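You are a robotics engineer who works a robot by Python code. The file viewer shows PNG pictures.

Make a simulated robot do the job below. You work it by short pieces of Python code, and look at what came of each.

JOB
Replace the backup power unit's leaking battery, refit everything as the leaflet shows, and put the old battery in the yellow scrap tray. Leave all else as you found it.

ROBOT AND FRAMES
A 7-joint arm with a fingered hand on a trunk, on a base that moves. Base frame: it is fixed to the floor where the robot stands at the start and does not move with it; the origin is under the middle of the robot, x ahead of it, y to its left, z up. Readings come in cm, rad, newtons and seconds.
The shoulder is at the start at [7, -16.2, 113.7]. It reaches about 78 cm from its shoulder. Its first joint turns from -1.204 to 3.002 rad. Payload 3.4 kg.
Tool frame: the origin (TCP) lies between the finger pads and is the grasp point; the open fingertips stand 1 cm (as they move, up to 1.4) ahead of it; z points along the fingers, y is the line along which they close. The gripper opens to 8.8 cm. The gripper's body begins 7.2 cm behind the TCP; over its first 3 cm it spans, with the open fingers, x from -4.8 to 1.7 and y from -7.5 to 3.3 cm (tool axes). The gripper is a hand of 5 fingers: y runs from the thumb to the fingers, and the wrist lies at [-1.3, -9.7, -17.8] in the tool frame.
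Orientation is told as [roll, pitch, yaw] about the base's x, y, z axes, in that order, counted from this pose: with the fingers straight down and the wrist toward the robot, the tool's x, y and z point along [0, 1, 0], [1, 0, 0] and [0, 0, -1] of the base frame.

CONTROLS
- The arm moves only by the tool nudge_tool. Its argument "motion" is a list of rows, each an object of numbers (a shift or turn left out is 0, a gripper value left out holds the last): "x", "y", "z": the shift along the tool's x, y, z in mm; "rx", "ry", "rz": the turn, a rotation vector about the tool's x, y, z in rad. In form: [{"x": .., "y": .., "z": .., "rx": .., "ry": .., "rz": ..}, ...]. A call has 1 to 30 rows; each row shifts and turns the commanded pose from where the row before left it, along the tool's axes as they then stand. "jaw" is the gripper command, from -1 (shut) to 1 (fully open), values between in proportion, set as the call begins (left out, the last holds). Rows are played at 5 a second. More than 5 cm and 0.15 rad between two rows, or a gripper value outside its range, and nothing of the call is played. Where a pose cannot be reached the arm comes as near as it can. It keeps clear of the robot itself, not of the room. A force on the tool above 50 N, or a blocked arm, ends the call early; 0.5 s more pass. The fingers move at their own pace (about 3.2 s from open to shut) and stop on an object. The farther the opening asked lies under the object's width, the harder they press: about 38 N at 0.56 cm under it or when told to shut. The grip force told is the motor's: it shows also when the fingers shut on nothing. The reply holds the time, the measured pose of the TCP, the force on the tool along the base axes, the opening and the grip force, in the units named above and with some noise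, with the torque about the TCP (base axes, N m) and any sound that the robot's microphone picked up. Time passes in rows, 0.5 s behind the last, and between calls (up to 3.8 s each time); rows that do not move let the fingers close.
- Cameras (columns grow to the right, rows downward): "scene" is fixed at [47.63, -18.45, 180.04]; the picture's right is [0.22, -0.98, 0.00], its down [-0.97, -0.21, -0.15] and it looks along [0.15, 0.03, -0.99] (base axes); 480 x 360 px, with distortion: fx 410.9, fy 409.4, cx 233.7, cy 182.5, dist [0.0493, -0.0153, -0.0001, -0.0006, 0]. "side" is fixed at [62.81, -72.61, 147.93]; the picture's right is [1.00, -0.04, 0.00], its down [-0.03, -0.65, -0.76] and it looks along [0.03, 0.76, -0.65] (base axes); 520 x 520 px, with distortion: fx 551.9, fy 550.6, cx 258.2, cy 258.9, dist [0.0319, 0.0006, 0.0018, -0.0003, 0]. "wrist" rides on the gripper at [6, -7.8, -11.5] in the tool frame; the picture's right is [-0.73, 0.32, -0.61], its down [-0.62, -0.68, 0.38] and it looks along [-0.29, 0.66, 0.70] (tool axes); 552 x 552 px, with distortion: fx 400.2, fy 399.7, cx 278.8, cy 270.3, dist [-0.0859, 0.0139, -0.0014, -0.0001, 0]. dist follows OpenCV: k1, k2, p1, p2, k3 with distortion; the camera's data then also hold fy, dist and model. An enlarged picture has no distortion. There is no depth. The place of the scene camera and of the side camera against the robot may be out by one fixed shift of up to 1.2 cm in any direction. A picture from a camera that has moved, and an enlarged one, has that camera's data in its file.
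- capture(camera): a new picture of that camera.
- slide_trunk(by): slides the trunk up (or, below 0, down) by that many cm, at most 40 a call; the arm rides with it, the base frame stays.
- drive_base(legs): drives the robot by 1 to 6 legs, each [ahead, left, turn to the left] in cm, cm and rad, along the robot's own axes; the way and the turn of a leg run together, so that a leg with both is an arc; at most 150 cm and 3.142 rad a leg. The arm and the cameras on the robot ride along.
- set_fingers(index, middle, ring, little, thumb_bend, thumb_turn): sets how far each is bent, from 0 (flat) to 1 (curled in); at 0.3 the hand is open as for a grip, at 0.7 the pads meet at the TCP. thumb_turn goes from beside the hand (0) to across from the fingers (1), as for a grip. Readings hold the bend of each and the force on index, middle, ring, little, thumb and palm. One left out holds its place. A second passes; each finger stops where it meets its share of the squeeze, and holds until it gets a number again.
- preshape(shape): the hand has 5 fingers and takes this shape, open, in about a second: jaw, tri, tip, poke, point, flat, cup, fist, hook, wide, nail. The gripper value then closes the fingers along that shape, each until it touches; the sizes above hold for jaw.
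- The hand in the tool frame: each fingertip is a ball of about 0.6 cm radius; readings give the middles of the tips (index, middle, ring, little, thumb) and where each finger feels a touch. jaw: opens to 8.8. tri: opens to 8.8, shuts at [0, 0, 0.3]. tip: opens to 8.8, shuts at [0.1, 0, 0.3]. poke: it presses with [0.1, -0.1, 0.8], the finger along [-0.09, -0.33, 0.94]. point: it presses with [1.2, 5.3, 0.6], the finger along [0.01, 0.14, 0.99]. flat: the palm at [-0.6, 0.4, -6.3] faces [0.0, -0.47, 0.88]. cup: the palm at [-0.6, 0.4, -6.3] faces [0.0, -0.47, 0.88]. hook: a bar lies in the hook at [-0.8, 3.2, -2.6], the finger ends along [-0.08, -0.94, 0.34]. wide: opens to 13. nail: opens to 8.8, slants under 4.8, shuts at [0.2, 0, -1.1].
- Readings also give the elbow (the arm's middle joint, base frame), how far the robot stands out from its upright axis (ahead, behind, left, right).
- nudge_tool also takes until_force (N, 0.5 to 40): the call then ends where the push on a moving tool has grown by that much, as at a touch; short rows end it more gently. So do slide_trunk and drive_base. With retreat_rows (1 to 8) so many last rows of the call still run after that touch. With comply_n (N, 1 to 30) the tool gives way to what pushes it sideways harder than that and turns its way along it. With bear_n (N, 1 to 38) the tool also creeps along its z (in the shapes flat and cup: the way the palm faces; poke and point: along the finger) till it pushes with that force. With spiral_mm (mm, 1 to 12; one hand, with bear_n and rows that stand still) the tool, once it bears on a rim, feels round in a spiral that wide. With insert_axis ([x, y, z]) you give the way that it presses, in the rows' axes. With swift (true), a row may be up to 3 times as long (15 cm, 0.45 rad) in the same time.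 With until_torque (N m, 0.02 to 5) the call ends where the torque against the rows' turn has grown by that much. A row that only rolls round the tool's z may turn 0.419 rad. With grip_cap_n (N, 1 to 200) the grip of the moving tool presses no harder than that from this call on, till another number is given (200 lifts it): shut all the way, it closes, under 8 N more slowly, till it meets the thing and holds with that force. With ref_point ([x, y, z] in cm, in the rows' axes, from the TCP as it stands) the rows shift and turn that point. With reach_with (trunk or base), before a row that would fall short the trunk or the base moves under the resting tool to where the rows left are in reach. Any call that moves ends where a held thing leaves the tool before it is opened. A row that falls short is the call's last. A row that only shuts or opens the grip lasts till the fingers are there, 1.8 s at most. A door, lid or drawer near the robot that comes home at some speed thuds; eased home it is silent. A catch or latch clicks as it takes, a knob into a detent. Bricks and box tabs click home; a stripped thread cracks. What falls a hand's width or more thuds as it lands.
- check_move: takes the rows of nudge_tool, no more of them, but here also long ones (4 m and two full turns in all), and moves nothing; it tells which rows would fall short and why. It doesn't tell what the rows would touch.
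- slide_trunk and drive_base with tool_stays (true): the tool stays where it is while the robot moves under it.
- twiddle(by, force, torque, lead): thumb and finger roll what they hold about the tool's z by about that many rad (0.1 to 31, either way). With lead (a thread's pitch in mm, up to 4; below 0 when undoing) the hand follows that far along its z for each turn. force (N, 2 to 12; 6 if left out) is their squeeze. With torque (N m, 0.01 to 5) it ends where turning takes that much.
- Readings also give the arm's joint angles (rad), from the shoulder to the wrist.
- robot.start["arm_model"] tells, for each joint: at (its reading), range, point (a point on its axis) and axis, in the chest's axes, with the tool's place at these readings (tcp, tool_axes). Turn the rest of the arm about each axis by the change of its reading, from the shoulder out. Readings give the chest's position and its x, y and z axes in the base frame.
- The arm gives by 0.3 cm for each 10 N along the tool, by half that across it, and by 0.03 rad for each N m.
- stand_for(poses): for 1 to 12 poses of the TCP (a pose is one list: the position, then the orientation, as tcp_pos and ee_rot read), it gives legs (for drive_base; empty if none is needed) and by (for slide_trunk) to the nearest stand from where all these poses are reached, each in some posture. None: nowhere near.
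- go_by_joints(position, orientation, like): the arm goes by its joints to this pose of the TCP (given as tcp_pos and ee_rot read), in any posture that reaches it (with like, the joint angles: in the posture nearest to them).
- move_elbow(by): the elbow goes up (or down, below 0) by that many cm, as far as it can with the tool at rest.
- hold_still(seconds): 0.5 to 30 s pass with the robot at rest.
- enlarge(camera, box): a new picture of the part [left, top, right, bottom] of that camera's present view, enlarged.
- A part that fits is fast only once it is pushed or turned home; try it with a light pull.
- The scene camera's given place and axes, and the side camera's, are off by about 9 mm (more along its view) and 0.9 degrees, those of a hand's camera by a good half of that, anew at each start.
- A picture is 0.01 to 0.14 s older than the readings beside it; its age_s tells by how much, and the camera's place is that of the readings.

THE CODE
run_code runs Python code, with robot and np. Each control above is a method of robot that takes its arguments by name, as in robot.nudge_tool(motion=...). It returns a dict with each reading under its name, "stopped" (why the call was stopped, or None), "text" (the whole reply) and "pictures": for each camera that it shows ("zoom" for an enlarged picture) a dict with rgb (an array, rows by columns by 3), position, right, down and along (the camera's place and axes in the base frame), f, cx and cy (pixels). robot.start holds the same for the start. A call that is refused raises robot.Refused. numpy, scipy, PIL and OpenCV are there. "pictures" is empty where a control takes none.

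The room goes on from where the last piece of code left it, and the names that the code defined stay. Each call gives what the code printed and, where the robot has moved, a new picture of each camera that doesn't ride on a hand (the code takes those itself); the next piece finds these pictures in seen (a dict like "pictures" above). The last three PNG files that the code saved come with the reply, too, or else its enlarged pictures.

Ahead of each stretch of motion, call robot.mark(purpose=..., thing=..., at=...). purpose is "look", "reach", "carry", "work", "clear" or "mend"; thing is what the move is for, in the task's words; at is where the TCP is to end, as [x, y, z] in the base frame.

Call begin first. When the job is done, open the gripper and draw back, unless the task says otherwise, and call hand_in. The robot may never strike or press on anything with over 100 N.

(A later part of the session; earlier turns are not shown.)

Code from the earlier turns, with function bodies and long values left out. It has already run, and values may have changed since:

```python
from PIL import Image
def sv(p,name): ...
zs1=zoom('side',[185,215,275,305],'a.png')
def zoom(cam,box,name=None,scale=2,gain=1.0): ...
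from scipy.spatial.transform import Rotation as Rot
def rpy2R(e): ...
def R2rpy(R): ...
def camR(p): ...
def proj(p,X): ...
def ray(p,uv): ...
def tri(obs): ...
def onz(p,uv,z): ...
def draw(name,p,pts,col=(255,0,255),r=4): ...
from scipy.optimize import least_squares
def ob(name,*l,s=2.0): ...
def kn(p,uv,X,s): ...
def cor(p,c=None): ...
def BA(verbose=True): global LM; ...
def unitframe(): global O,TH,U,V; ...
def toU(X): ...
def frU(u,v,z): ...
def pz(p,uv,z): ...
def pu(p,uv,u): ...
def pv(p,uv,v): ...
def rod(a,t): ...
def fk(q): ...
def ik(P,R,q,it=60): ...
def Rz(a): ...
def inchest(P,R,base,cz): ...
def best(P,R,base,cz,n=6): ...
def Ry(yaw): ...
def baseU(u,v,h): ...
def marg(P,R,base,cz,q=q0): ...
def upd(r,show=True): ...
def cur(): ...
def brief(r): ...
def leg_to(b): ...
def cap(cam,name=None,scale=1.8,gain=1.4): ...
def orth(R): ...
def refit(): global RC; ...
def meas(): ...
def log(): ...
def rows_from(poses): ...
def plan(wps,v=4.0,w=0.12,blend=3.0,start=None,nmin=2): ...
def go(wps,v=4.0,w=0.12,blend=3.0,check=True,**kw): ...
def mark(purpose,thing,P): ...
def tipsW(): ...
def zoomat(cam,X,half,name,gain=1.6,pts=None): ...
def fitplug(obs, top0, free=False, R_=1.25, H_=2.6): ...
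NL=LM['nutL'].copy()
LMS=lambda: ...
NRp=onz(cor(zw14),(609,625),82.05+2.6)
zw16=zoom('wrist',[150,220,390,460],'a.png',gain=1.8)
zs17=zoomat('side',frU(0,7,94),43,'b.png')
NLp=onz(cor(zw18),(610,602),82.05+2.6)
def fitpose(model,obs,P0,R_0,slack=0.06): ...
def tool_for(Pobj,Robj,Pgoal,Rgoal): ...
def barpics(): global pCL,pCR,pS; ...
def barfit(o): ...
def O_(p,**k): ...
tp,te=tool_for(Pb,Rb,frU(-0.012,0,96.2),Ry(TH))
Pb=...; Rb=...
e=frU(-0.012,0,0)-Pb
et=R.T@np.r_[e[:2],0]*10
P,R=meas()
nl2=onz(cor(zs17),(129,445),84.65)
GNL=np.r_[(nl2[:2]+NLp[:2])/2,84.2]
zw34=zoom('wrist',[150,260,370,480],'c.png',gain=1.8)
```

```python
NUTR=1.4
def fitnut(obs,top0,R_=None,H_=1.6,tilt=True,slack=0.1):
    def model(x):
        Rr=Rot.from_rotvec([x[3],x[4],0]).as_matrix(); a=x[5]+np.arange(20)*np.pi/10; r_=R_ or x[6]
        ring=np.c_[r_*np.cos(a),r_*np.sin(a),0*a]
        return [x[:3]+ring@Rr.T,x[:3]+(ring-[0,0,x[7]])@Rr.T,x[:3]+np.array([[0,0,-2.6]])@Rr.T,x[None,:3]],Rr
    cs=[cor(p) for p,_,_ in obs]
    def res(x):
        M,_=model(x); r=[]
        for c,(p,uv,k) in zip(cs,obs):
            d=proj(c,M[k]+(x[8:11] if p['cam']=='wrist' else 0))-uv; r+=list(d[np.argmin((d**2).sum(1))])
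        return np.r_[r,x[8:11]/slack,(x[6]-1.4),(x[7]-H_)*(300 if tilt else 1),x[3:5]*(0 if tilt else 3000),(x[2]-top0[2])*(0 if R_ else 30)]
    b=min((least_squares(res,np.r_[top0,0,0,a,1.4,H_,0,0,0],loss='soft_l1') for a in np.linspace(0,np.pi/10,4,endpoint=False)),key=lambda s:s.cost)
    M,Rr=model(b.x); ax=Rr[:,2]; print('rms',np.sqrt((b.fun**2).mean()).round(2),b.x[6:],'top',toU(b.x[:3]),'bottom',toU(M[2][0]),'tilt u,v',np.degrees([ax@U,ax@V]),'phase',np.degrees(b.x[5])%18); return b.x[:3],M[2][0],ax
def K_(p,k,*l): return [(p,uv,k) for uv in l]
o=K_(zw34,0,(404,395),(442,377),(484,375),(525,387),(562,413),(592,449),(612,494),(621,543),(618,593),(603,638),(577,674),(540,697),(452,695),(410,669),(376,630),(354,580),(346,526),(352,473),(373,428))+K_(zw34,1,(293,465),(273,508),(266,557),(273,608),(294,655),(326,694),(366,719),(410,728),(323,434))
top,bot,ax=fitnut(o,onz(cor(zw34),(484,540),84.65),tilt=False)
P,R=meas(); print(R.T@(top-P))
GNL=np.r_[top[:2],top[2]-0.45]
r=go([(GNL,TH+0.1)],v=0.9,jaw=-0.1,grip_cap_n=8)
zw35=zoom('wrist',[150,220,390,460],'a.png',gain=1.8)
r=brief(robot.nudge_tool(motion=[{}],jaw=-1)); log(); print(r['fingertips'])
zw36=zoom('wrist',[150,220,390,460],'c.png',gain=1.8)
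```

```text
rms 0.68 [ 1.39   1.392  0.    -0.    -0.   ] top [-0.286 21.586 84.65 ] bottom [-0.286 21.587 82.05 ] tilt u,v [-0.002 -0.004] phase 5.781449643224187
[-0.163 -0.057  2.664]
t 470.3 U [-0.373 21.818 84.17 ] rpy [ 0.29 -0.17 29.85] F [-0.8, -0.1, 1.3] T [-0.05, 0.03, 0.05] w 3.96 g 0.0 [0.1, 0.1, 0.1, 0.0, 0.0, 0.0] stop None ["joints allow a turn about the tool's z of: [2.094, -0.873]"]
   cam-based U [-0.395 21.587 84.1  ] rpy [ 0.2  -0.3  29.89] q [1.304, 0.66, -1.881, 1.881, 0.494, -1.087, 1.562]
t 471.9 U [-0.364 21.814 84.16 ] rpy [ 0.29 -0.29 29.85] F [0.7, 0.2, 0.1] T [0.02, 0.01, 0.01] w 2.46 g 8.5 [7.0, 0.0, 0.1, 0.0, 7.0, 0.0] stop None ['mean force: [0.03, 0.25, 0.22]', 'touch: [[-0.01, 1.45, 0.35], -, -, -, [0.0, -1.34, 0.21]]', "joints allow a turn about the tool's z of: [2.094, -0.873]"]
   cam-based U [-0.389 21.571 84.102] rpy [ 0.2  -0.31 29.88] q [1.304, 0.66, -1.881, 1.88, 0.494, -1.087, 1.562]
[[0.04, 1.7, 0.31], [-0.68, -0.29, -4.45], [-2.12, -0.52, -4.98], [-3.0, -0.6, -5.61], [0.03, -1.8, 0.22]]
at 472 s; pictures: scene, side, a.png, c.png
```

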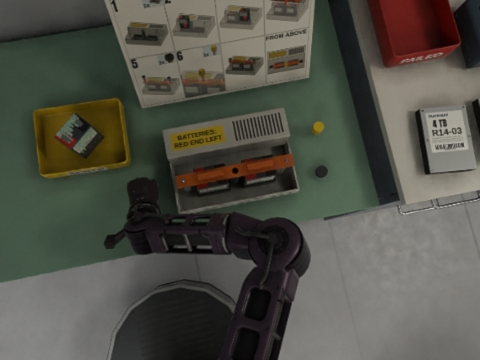

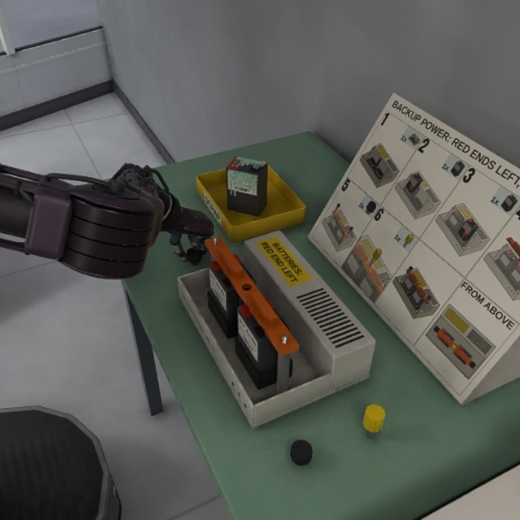

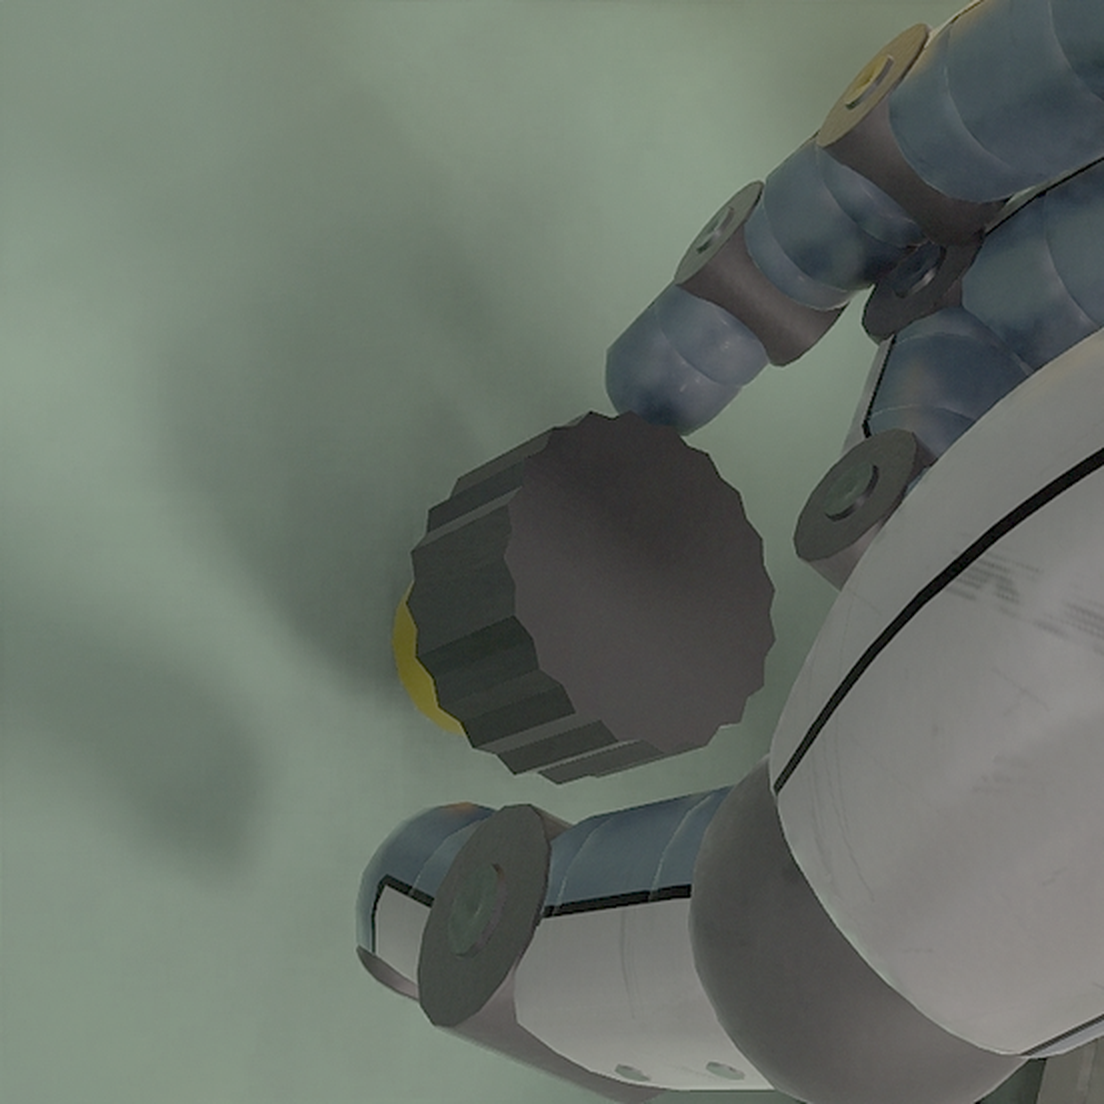

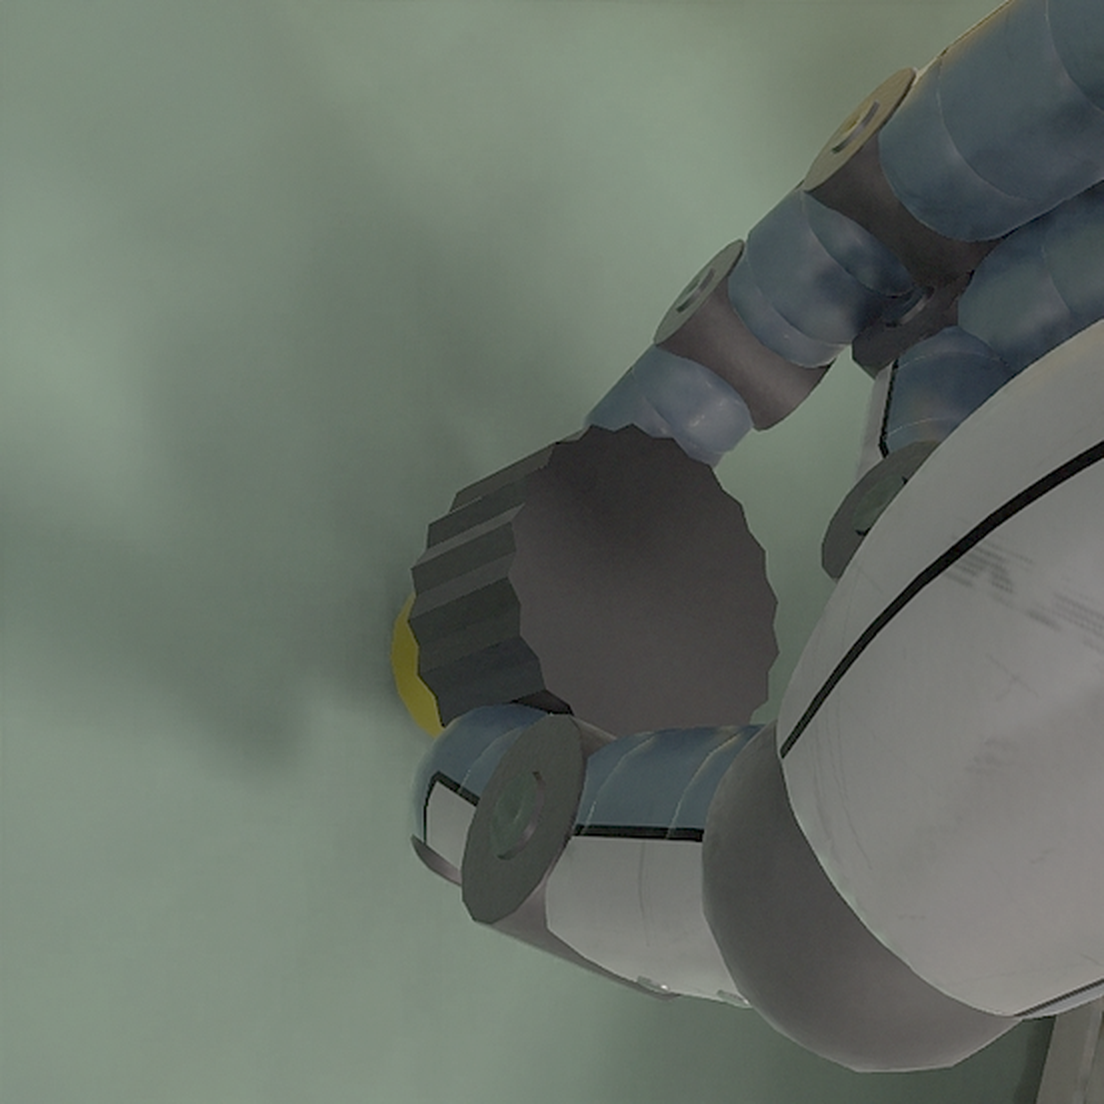

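```python
SL=frU(-0.012,11.17,95.05); SR=frU(-0.008,-11.17,95.02)
P,R=meas(); YS2=np.radians(52)
mark('carry','left nut',SL+[0,0,1.6])
r=go([(np.r_[P[:2],99.5],TH+0.15),(np.r_[SL[:2],99.5],YS2),(np.r_[SL[:2],97.9],YS2)],blend=2.5,v=3,w=0.1); print(r['fingertips'])
zs31=zoomat('side',SL+[0,0,1],43,'b.png',gain=2.0,pts=[SL])
zw37=zoom('wrist',[150,220,390,460],'c.png',gain=2.0); draw('c.png',cor(zw37),[SL,LM['labNL'],LM['labFL'],LM['LredNL']])
```

```text
t 474.7 U [ 0.083 11.367 97.93 ] rpy [-0.23  0.29 51.91] F [0.1, -1.2, 0.2] T [0.03, 0.02, 0.01] w 2.46 g 7.7 [7.0, 0.0, 0.0, 0.0, 7.0, 0.0] stop None ['touch: [[0.01, 1.43, 0.24], -, -, -, [-0.03, -1.25, 0.15]]', "joints allow a turn about the tool's z of: [2.094, -1.745]"]
   cam-based U [-0.002 11.228 97.899] rpy [-0.15  0.27 52.04] q [1.669, 1.089, -1.841, 1.99, 1.175, -0.826, 0.613]
[[0.04, 1.7, 0.31], [-0.71, -0.18, -4.89], [-2.1, -0.39, -5.5], [-3.09, -0.45, -5.91], [0.03, -1.8, 0.22]]
at 475 s; pictures: scene, side, b.png, c.png
```

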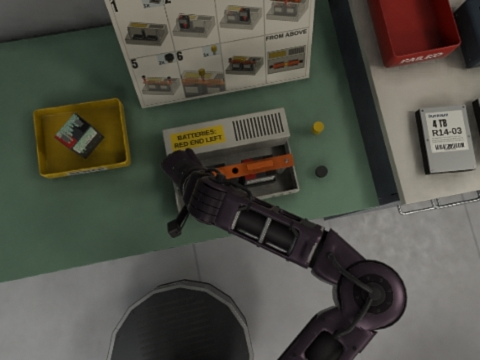

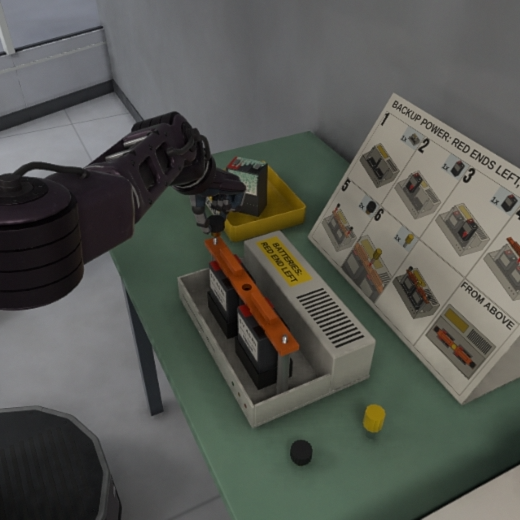

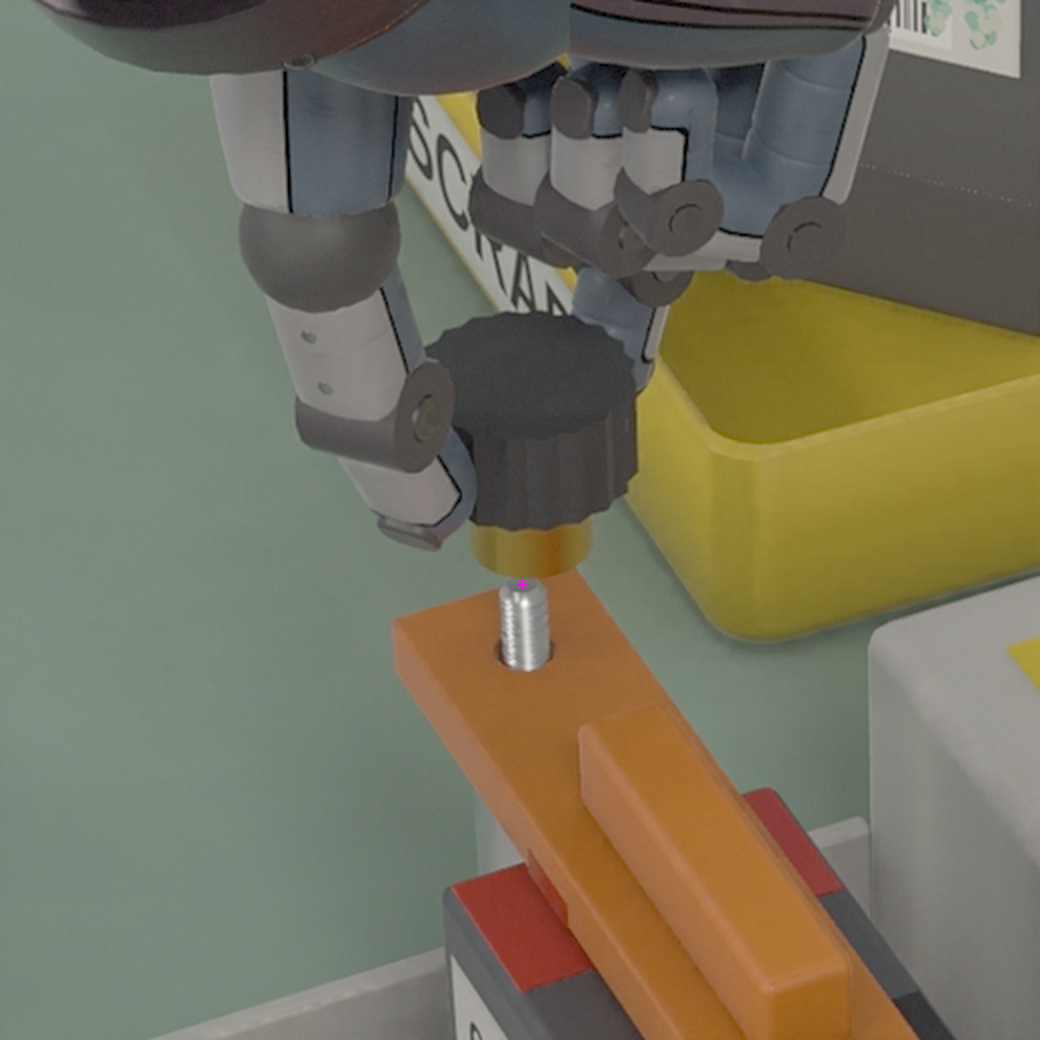

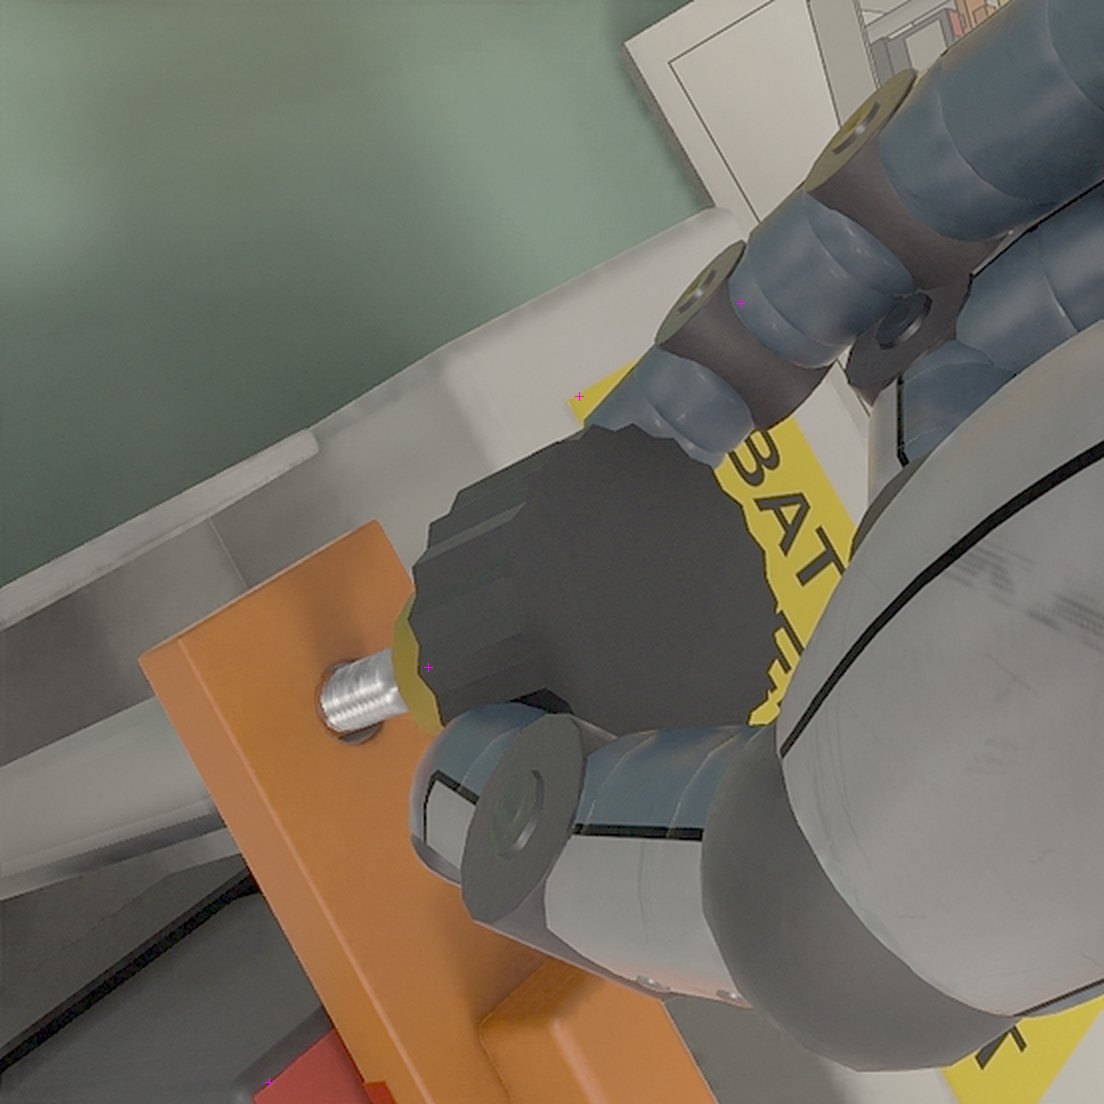

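```python
def reloc(p,pts):
    def mk(x):
        q=dict(p); q['position']=np.array(p['position'])+x[:3]; Rr=camR(p)@Rot.from_rotvec(x[3:]).as_matrix().T; q['right'],q['down'],q['along']=Rr; return q
    s=least_squares(lambda x:np.r_[np.concatenate([(proj(cor(mk(x)),X)[0]-uv)/2 for X,uv in pts]),x[:3]/0.15,x[3:]/0.002],np.zeros(6))
    print('reloc',s.x,s.fun[:-6]*2); return mk(s.x)
q=reloc(zw37,[(LM['labNL'],(569,401)),(LM['LredNL'],(254,1098)),(LM['lfBL'],(669,63)),(np.r_[SL[:2],93.98],(347,700))])
o=K_(q,0,(554,442),(591,424),(633,423),(674,438),(712,467),(743,506),(766,552),(778,602),(778,653),(767,699),(513,524),(508,576),(519,634),(543,689))+K_(q,1,(456,493),(428,525),(412,569),(408,620),(417,674),(441,724))
P,R=meas()
t1=fitnut(o,P+[0,0,0.5],R_=1.4,H_=1.4)
top,bot,ax=fitnut(o+K_(zs31,3,(528,375))+K_(zs31,2,(531,541)),P+[0,0,0.5],R_=1.4,H_=1.4,slack=0.03)
print(toU(tri([(cor(q),proj(cor(q),t1[0])[0]),(cor(zs31),(528,375))])[0]))
print('in tool',R.T@(top-P-(q['position']-zw37['position'])))
```

```text
reloc [ 0.195  0.061  0.022  0.001  0.    -0.001] [-0.593  1.397 -3.845 -1.442 -0.293 -1.172  4.845  0.971]
rms 0.99 [ 1.4    1.401 -0.     0.    -0.   ] top [ 0.173 11.097 98.352] bottom [ 0.141 11.094 95.752] tilt u,v [0.71  0.067] phase 10.681120646227885
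rms 1.05 [ 1.4    1.401 -0.004  0.007  0.011] top [ 0.175 11.089 98.341] bottom [ 0.136 11.09  95.741] tilt u,v [ 0.856 -0.028] phase 10.714592911656021
[ 0.205 11.091 98.319]
in tool [-0.091 -0.079 -0.419]
at 475 s; pictures: none, as the robot has not moved
```

```python
e=R.T@np.r_[(SL-bot)[:2],0]*10; print(e)
r=brief(robot.nudge_tool(motion=[{'x':float(e[0]*.6),'y':float(e[1]*.6),'z':1},{'x':float(e[0]*.4),'y':float(e[1]*.4),'z':1.5}]+[{'z':1.0}]*13,until_force=2.5)); log(); print(r['fingertips'])
zs32=zoomat('side',SL+[0,0,1],43,'b.png',gain=2.0,pts=[SL,NL])
zw38=zoom('wrist',[150,220,390,460],'c.png',gain=2.0)
```

```text
[ 1.399 -0.935  0.001]
t 478.4 U [-0.101 11.494 96.54 ] rpy [-0.23  0.17 51.91] F [-0.5, 0.9, -1.4] T [0.03, 0.0, 0.03] w 2.46 g 7.5 [7.3, 0.1, 0.1, 0.0, 6.9, 0.0] stop stopped in row 15: the force on the tool changed by as much as was asked; the commanded pose now lies on the row's line, as far along as the tool got ['touch: [[0.01, 1.38, 0.29], -, -, -, [0.07, -1.28, 0.17]]', "joints allow a turn about the tool's z of: [2.269, -1.745]", "stopped in row 15: the force on the tool changed by as much as was asked; the commanded pose now lies on the row's line, as far along as the tool got"]
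   cam-based U [-0.001 11.338 96.442] rpy [-0.19  0.2  52.  ] q [1.63, 1.087, -1.847, 1.99, 1.126, -0.803, 0.639]
[[0.0, 1.78, 0.31], [-0.71, -0.18, -4.89], [-2.1, -0.39, -5.5], [-3.09, -0.45, -5.91], [0.03, -1.8, 0.22]]
at 478 s; pictures: scene, side, b.png, c.png
```

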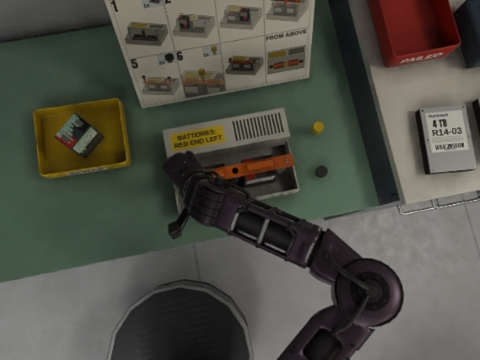

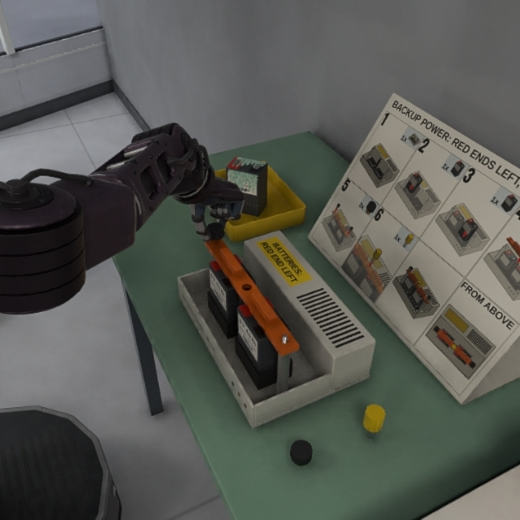

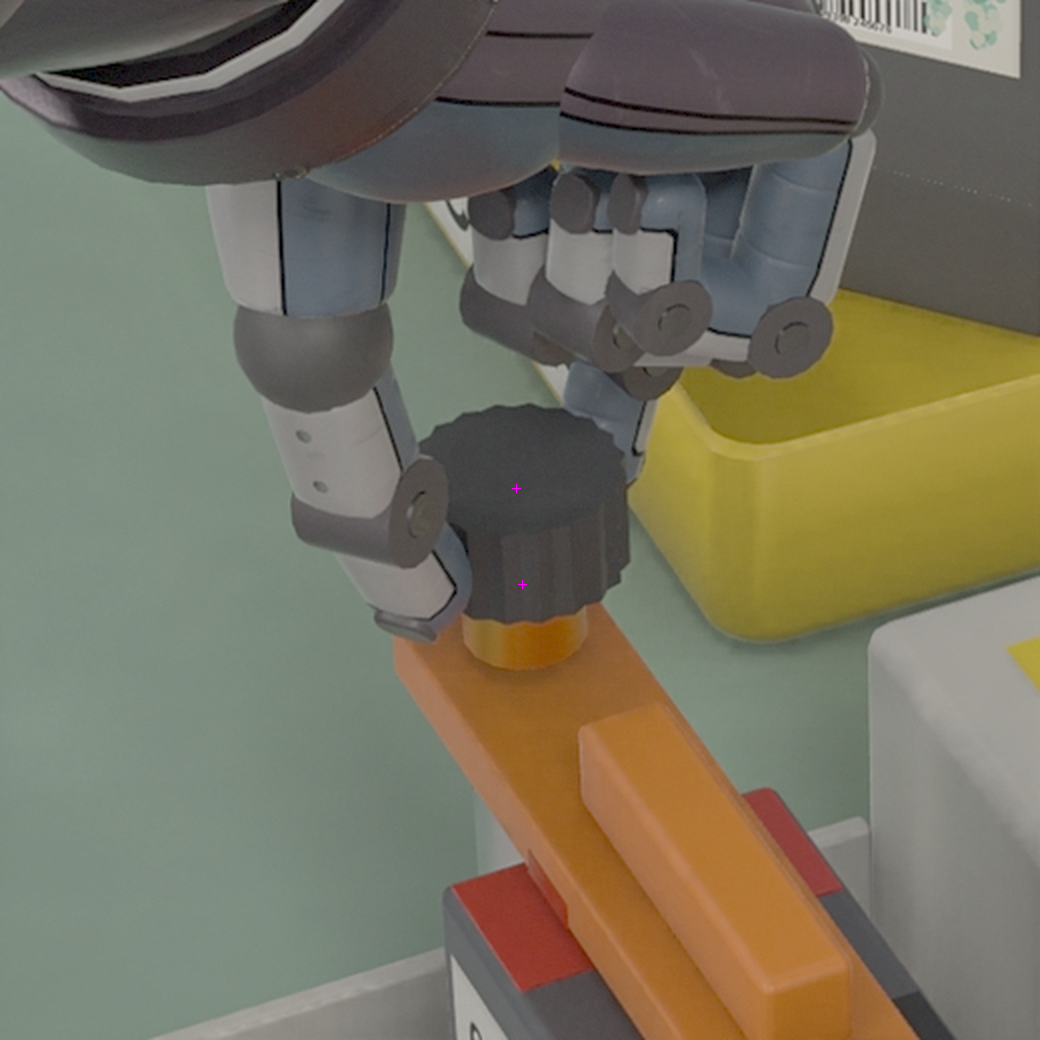

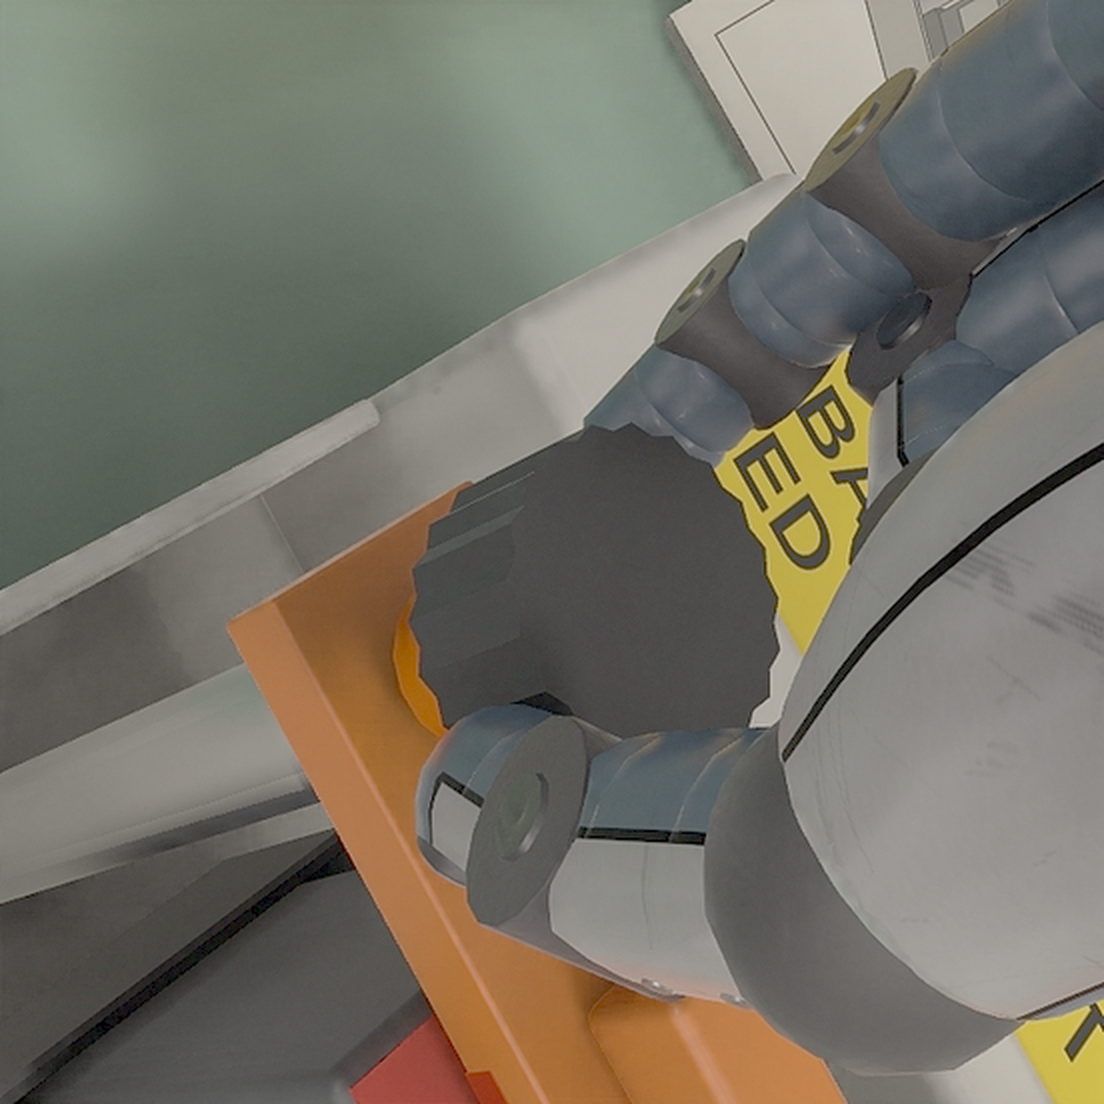

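```python
P,R=meas()
mark('work','left nut',P-[0,0,0.35])
totL=0
r=brief(robot.twiddle(by=25,force=10,lead=1.5,torque=0.2)); log(); totL+=r['fingers rolled']; print(r['fingertips'])
zs32=zoomat('side',SL+[0,0,1],43,'b.png',gain=2.0,pts=[SL,NL])
zw38=zoom('wrist',[150,220,390,460],'c.png',gain=2.0)
```

```text
t 540.3 U [ 0.081 11.412 96.19 ] rpy [0.06 0.29 4.41] F [-0.6, 0.6, -0.2] T [0.01, 0.05, 0.0] w 3.07 g 0.1 [0.1, 0.0, 0.0, 0.0, 0.1, 0.0] stop the twist at the wrist rose to the torque asked for ['mean force: [0.34, 0.69, 0.05]', 'fingers rolled: 18.151', 'strokes: 26', 'stopped: the twist at the wrist rose to the torque asked for']
   cam-based U [ 0.069 11.27  96.121] rpy [0.17 0.31 4.34] q [1.52, 0.915, -1.73, 2.072, 0.799, -1.429, 1.649]
[[-0.05, 2.16, 0.39], [-0.74, -0.32, -4.14], [-2.08, -0.44, -4.88], [-3.09, -0.68, -5.26], [-0.11, -2.26, 0.12]]
at 540 s; pictures: scene, side, b.png, c.png
```

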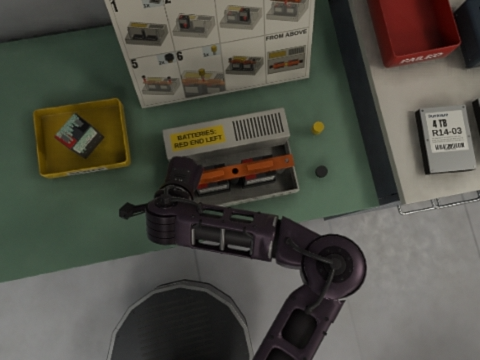

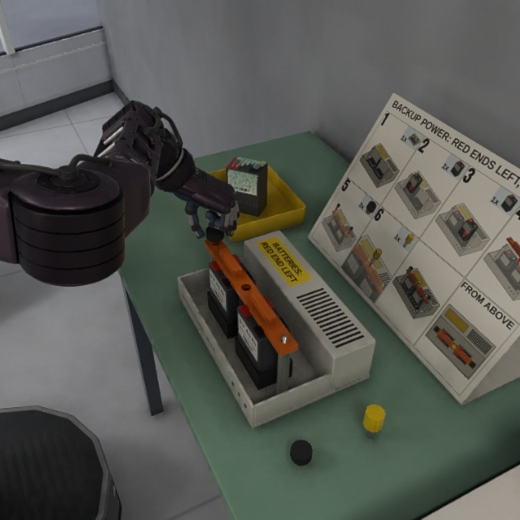

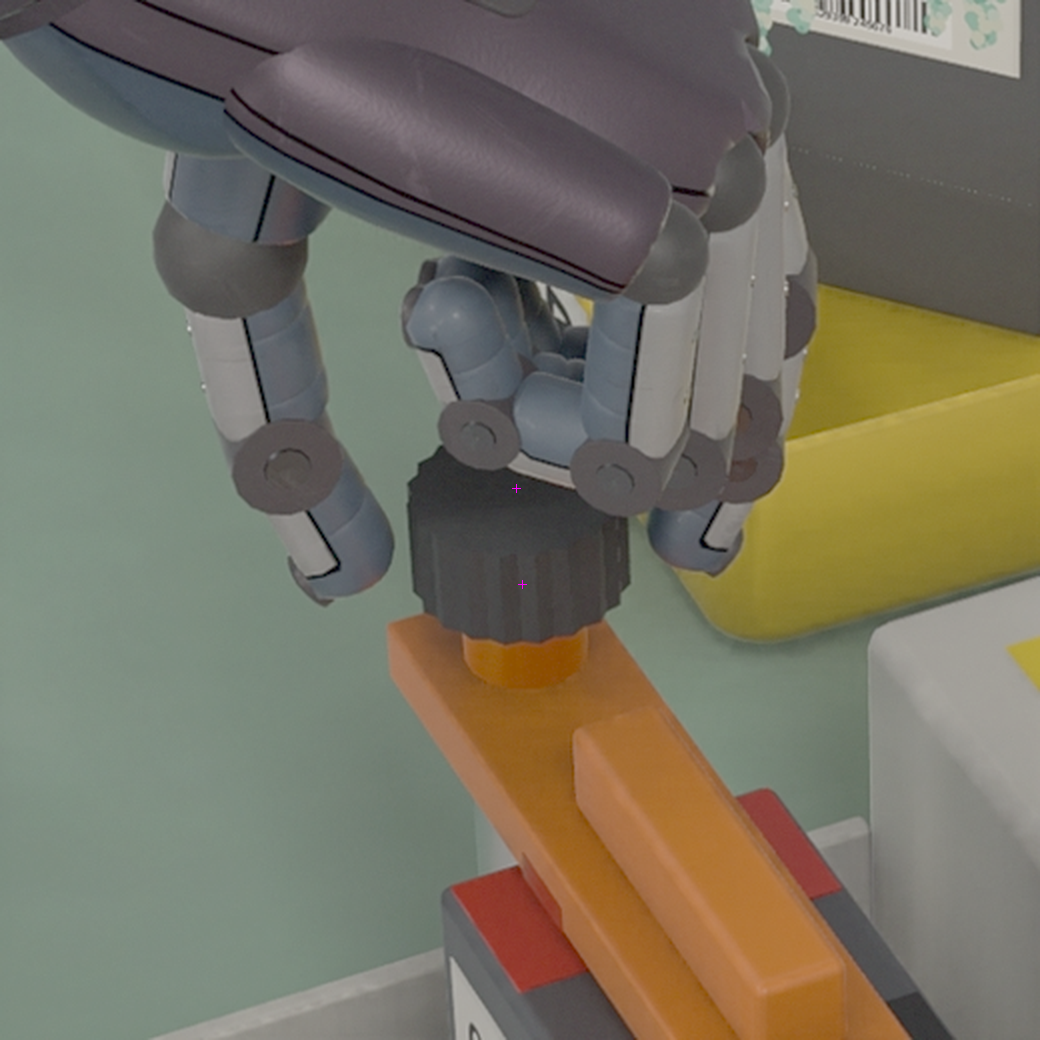

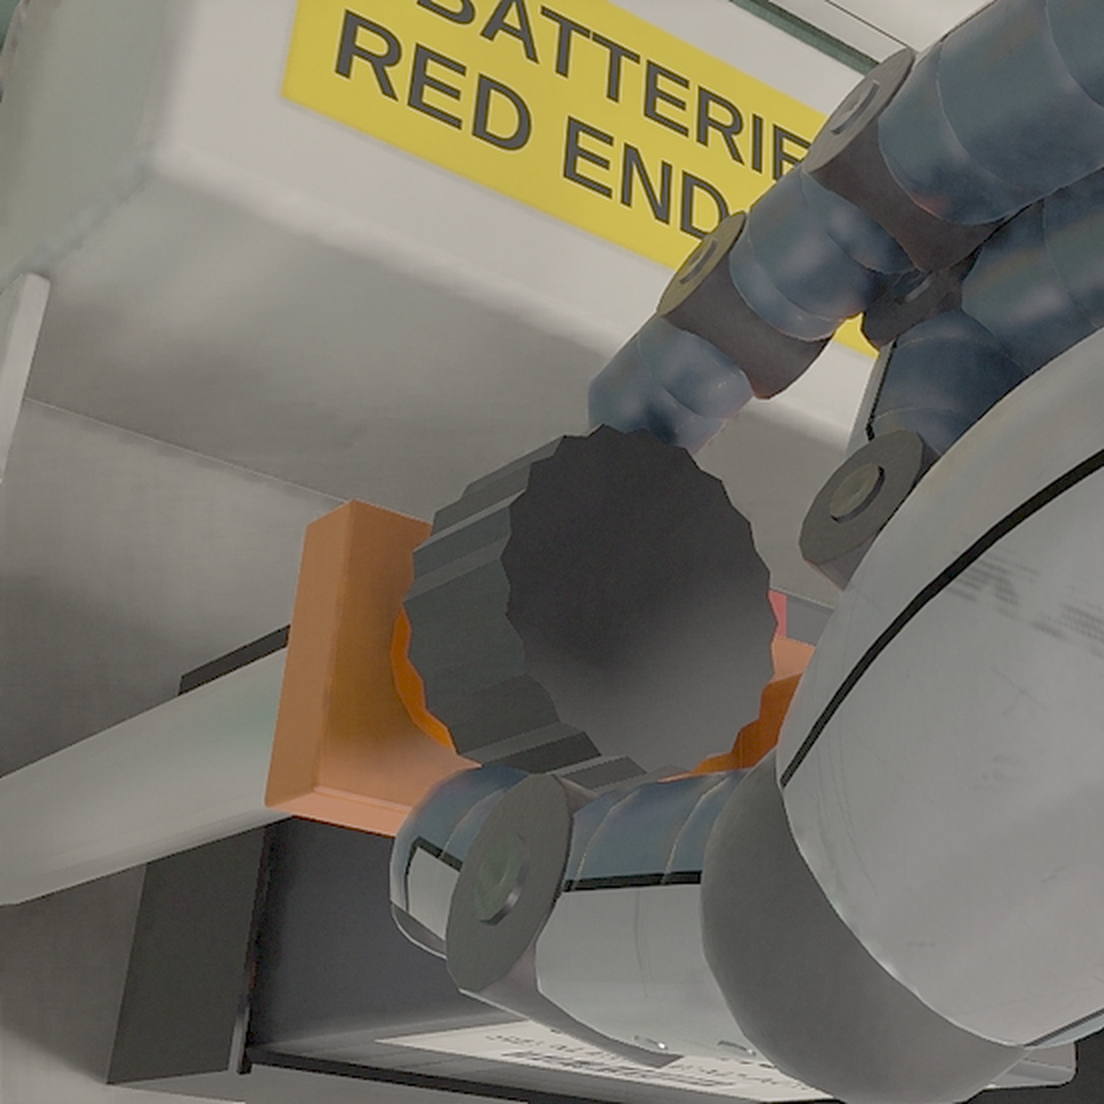

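```python
def cmp(old,new,c,h,name,g=2.2,sc=5):
    ims=[]
    for p in (old,new):
        a=np.asarray(p['rgb'])[c[1]//2-h:c[1]//2+h,c[0]//2-h:c[0]//2+h].astype(float); a=255*(a/255)**(1/g)
        ims.append(np.asarray(Image.fromarray(a.astype(np.uint8)).resize((2*h*sc,2*h*sc),Image.BICUBIC)))
    Image.fromarray(np.hstack(ims)).save(name)
n1=zoom('side',[185,215,275,305]); cmp(zs1,n1,(345,240),80,'a.png')
q=reloc(zw38,[(LM['labNL'],(282,96))])
o=K_(q,0,(565,435),(605,424),(648,428),(687,447),(724,480),(752,521),(771,568),(779,617),(774,667),(758,711),(730,745),(533,464),(512,504),(502,556),(506,614),(524,672),(557,720),(600,754))+K_(q,1,(412,553),(401,602),(405,656),(424,708),(456,751),(436,514))
_=fitnut(o,NL,R_=1.4,H_=1.4)
q=reloc(zw16,[(LM['labNL'],(371,125))])
o=K_(q,0,(549,421),(588,405),(630,407),(671,424),(707,453),(738,494),(759,543),(767,593),(766,643),(753,689),(728,726),(518,452),(500,495),(494,546),(502,604),(523,660),(557,707))+K_(q,1,(401,541),(396,591),(401,645),(422,695),(455,738),(496,767),(421,499))
_=fitnut(o,NL,R_=1.4,H_=1.4)
```

```text
reloc [ 0.048 -0.049  0.044 -0.    -0.    -0.   ] [ 0.173 -0.031]
rms 2.33 [ 1.4    1.441  0.    -0.     0.   ] top [-0.022 11.171 96.577] bottom [ 0.003 11.143 93.977] tilt u,v [-0.544  0.611] phase 10.303029631417587
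reloc [ 0.052 -0.132  0.043 -0.    -0.    -0.   ] [0.303 0.137]
rms 1.03 [ 1.4    1.404  0.     0.    -0.   ] top [-0.066 11.205 96.673] bottom [-0.027 11.211 94.073] tilt u,v [-0.856 -0.136] phase 6.535764046382458
at 540 s; pictures: a.png
```

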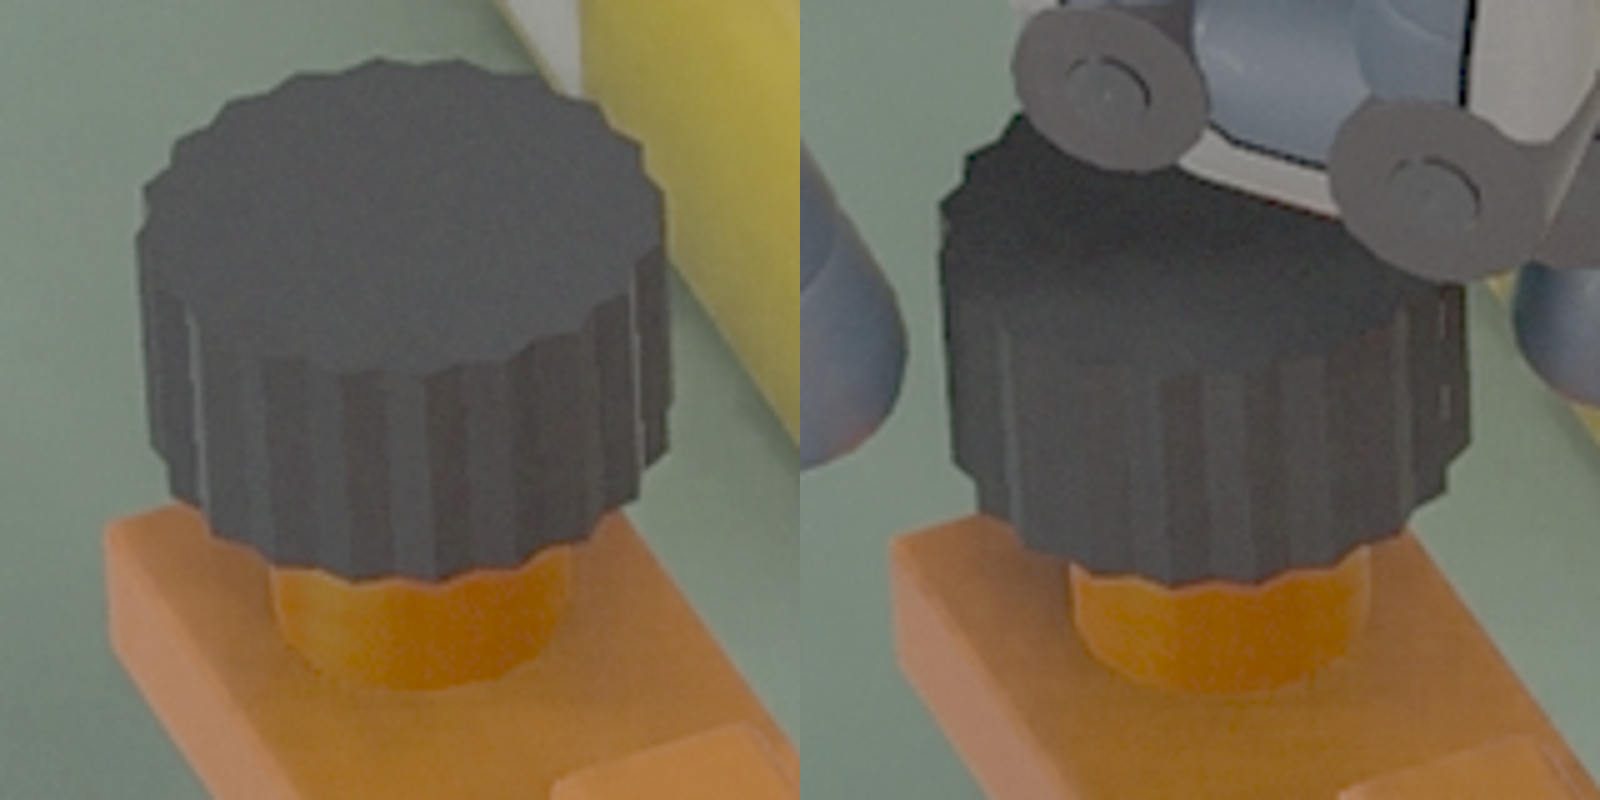

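```python
P,R=meas()
GNR=np.r_[NRp[:2],84.2]
mark('reach','right nut',GNR)
r=go([(np.r_[P[:2],101],None),(frU(-1,-5,101),TH),(np.r_[GNR[:2],99.5],TH),(GNR+[0,0,3.2],TH)],blend=2.5,v=3.5,jaw=0.05,grip_cap_n=8)
zw39=zoom('wrist',[150,260,370,480],'c.png',gain=1.8); draw('c.png',cor(zw39),[np.r_[GNR[:2],84.65]])
n1=zoom('side',[185,215,275,305]); cmp(zs1,n1,(345,240),80,'a.png')
```

```text
t 544.3 U [ -2.785 -20.123  87.52 ] rpy [-0.11  0.06 24.12] F [-0.6, -0.1, 0.7] T [-0.01, 0.0, -0.01] w 4.44 g 0.1 [0.1, 0.0, 0.1, 0.0, 0.0, 0.0] stop None ["joints allow a turn about the tool's z of: [0.0, 0.0]"]
   cam-based U [ -2.654 -20.242  87.332] rpy [-0.12  0.   24.09] q [1.531, 1.415, -2.075, 1.365, 1.751, -0.394, -0.098]
at 544 s; pictures: scene, side, c.png, a.png
```

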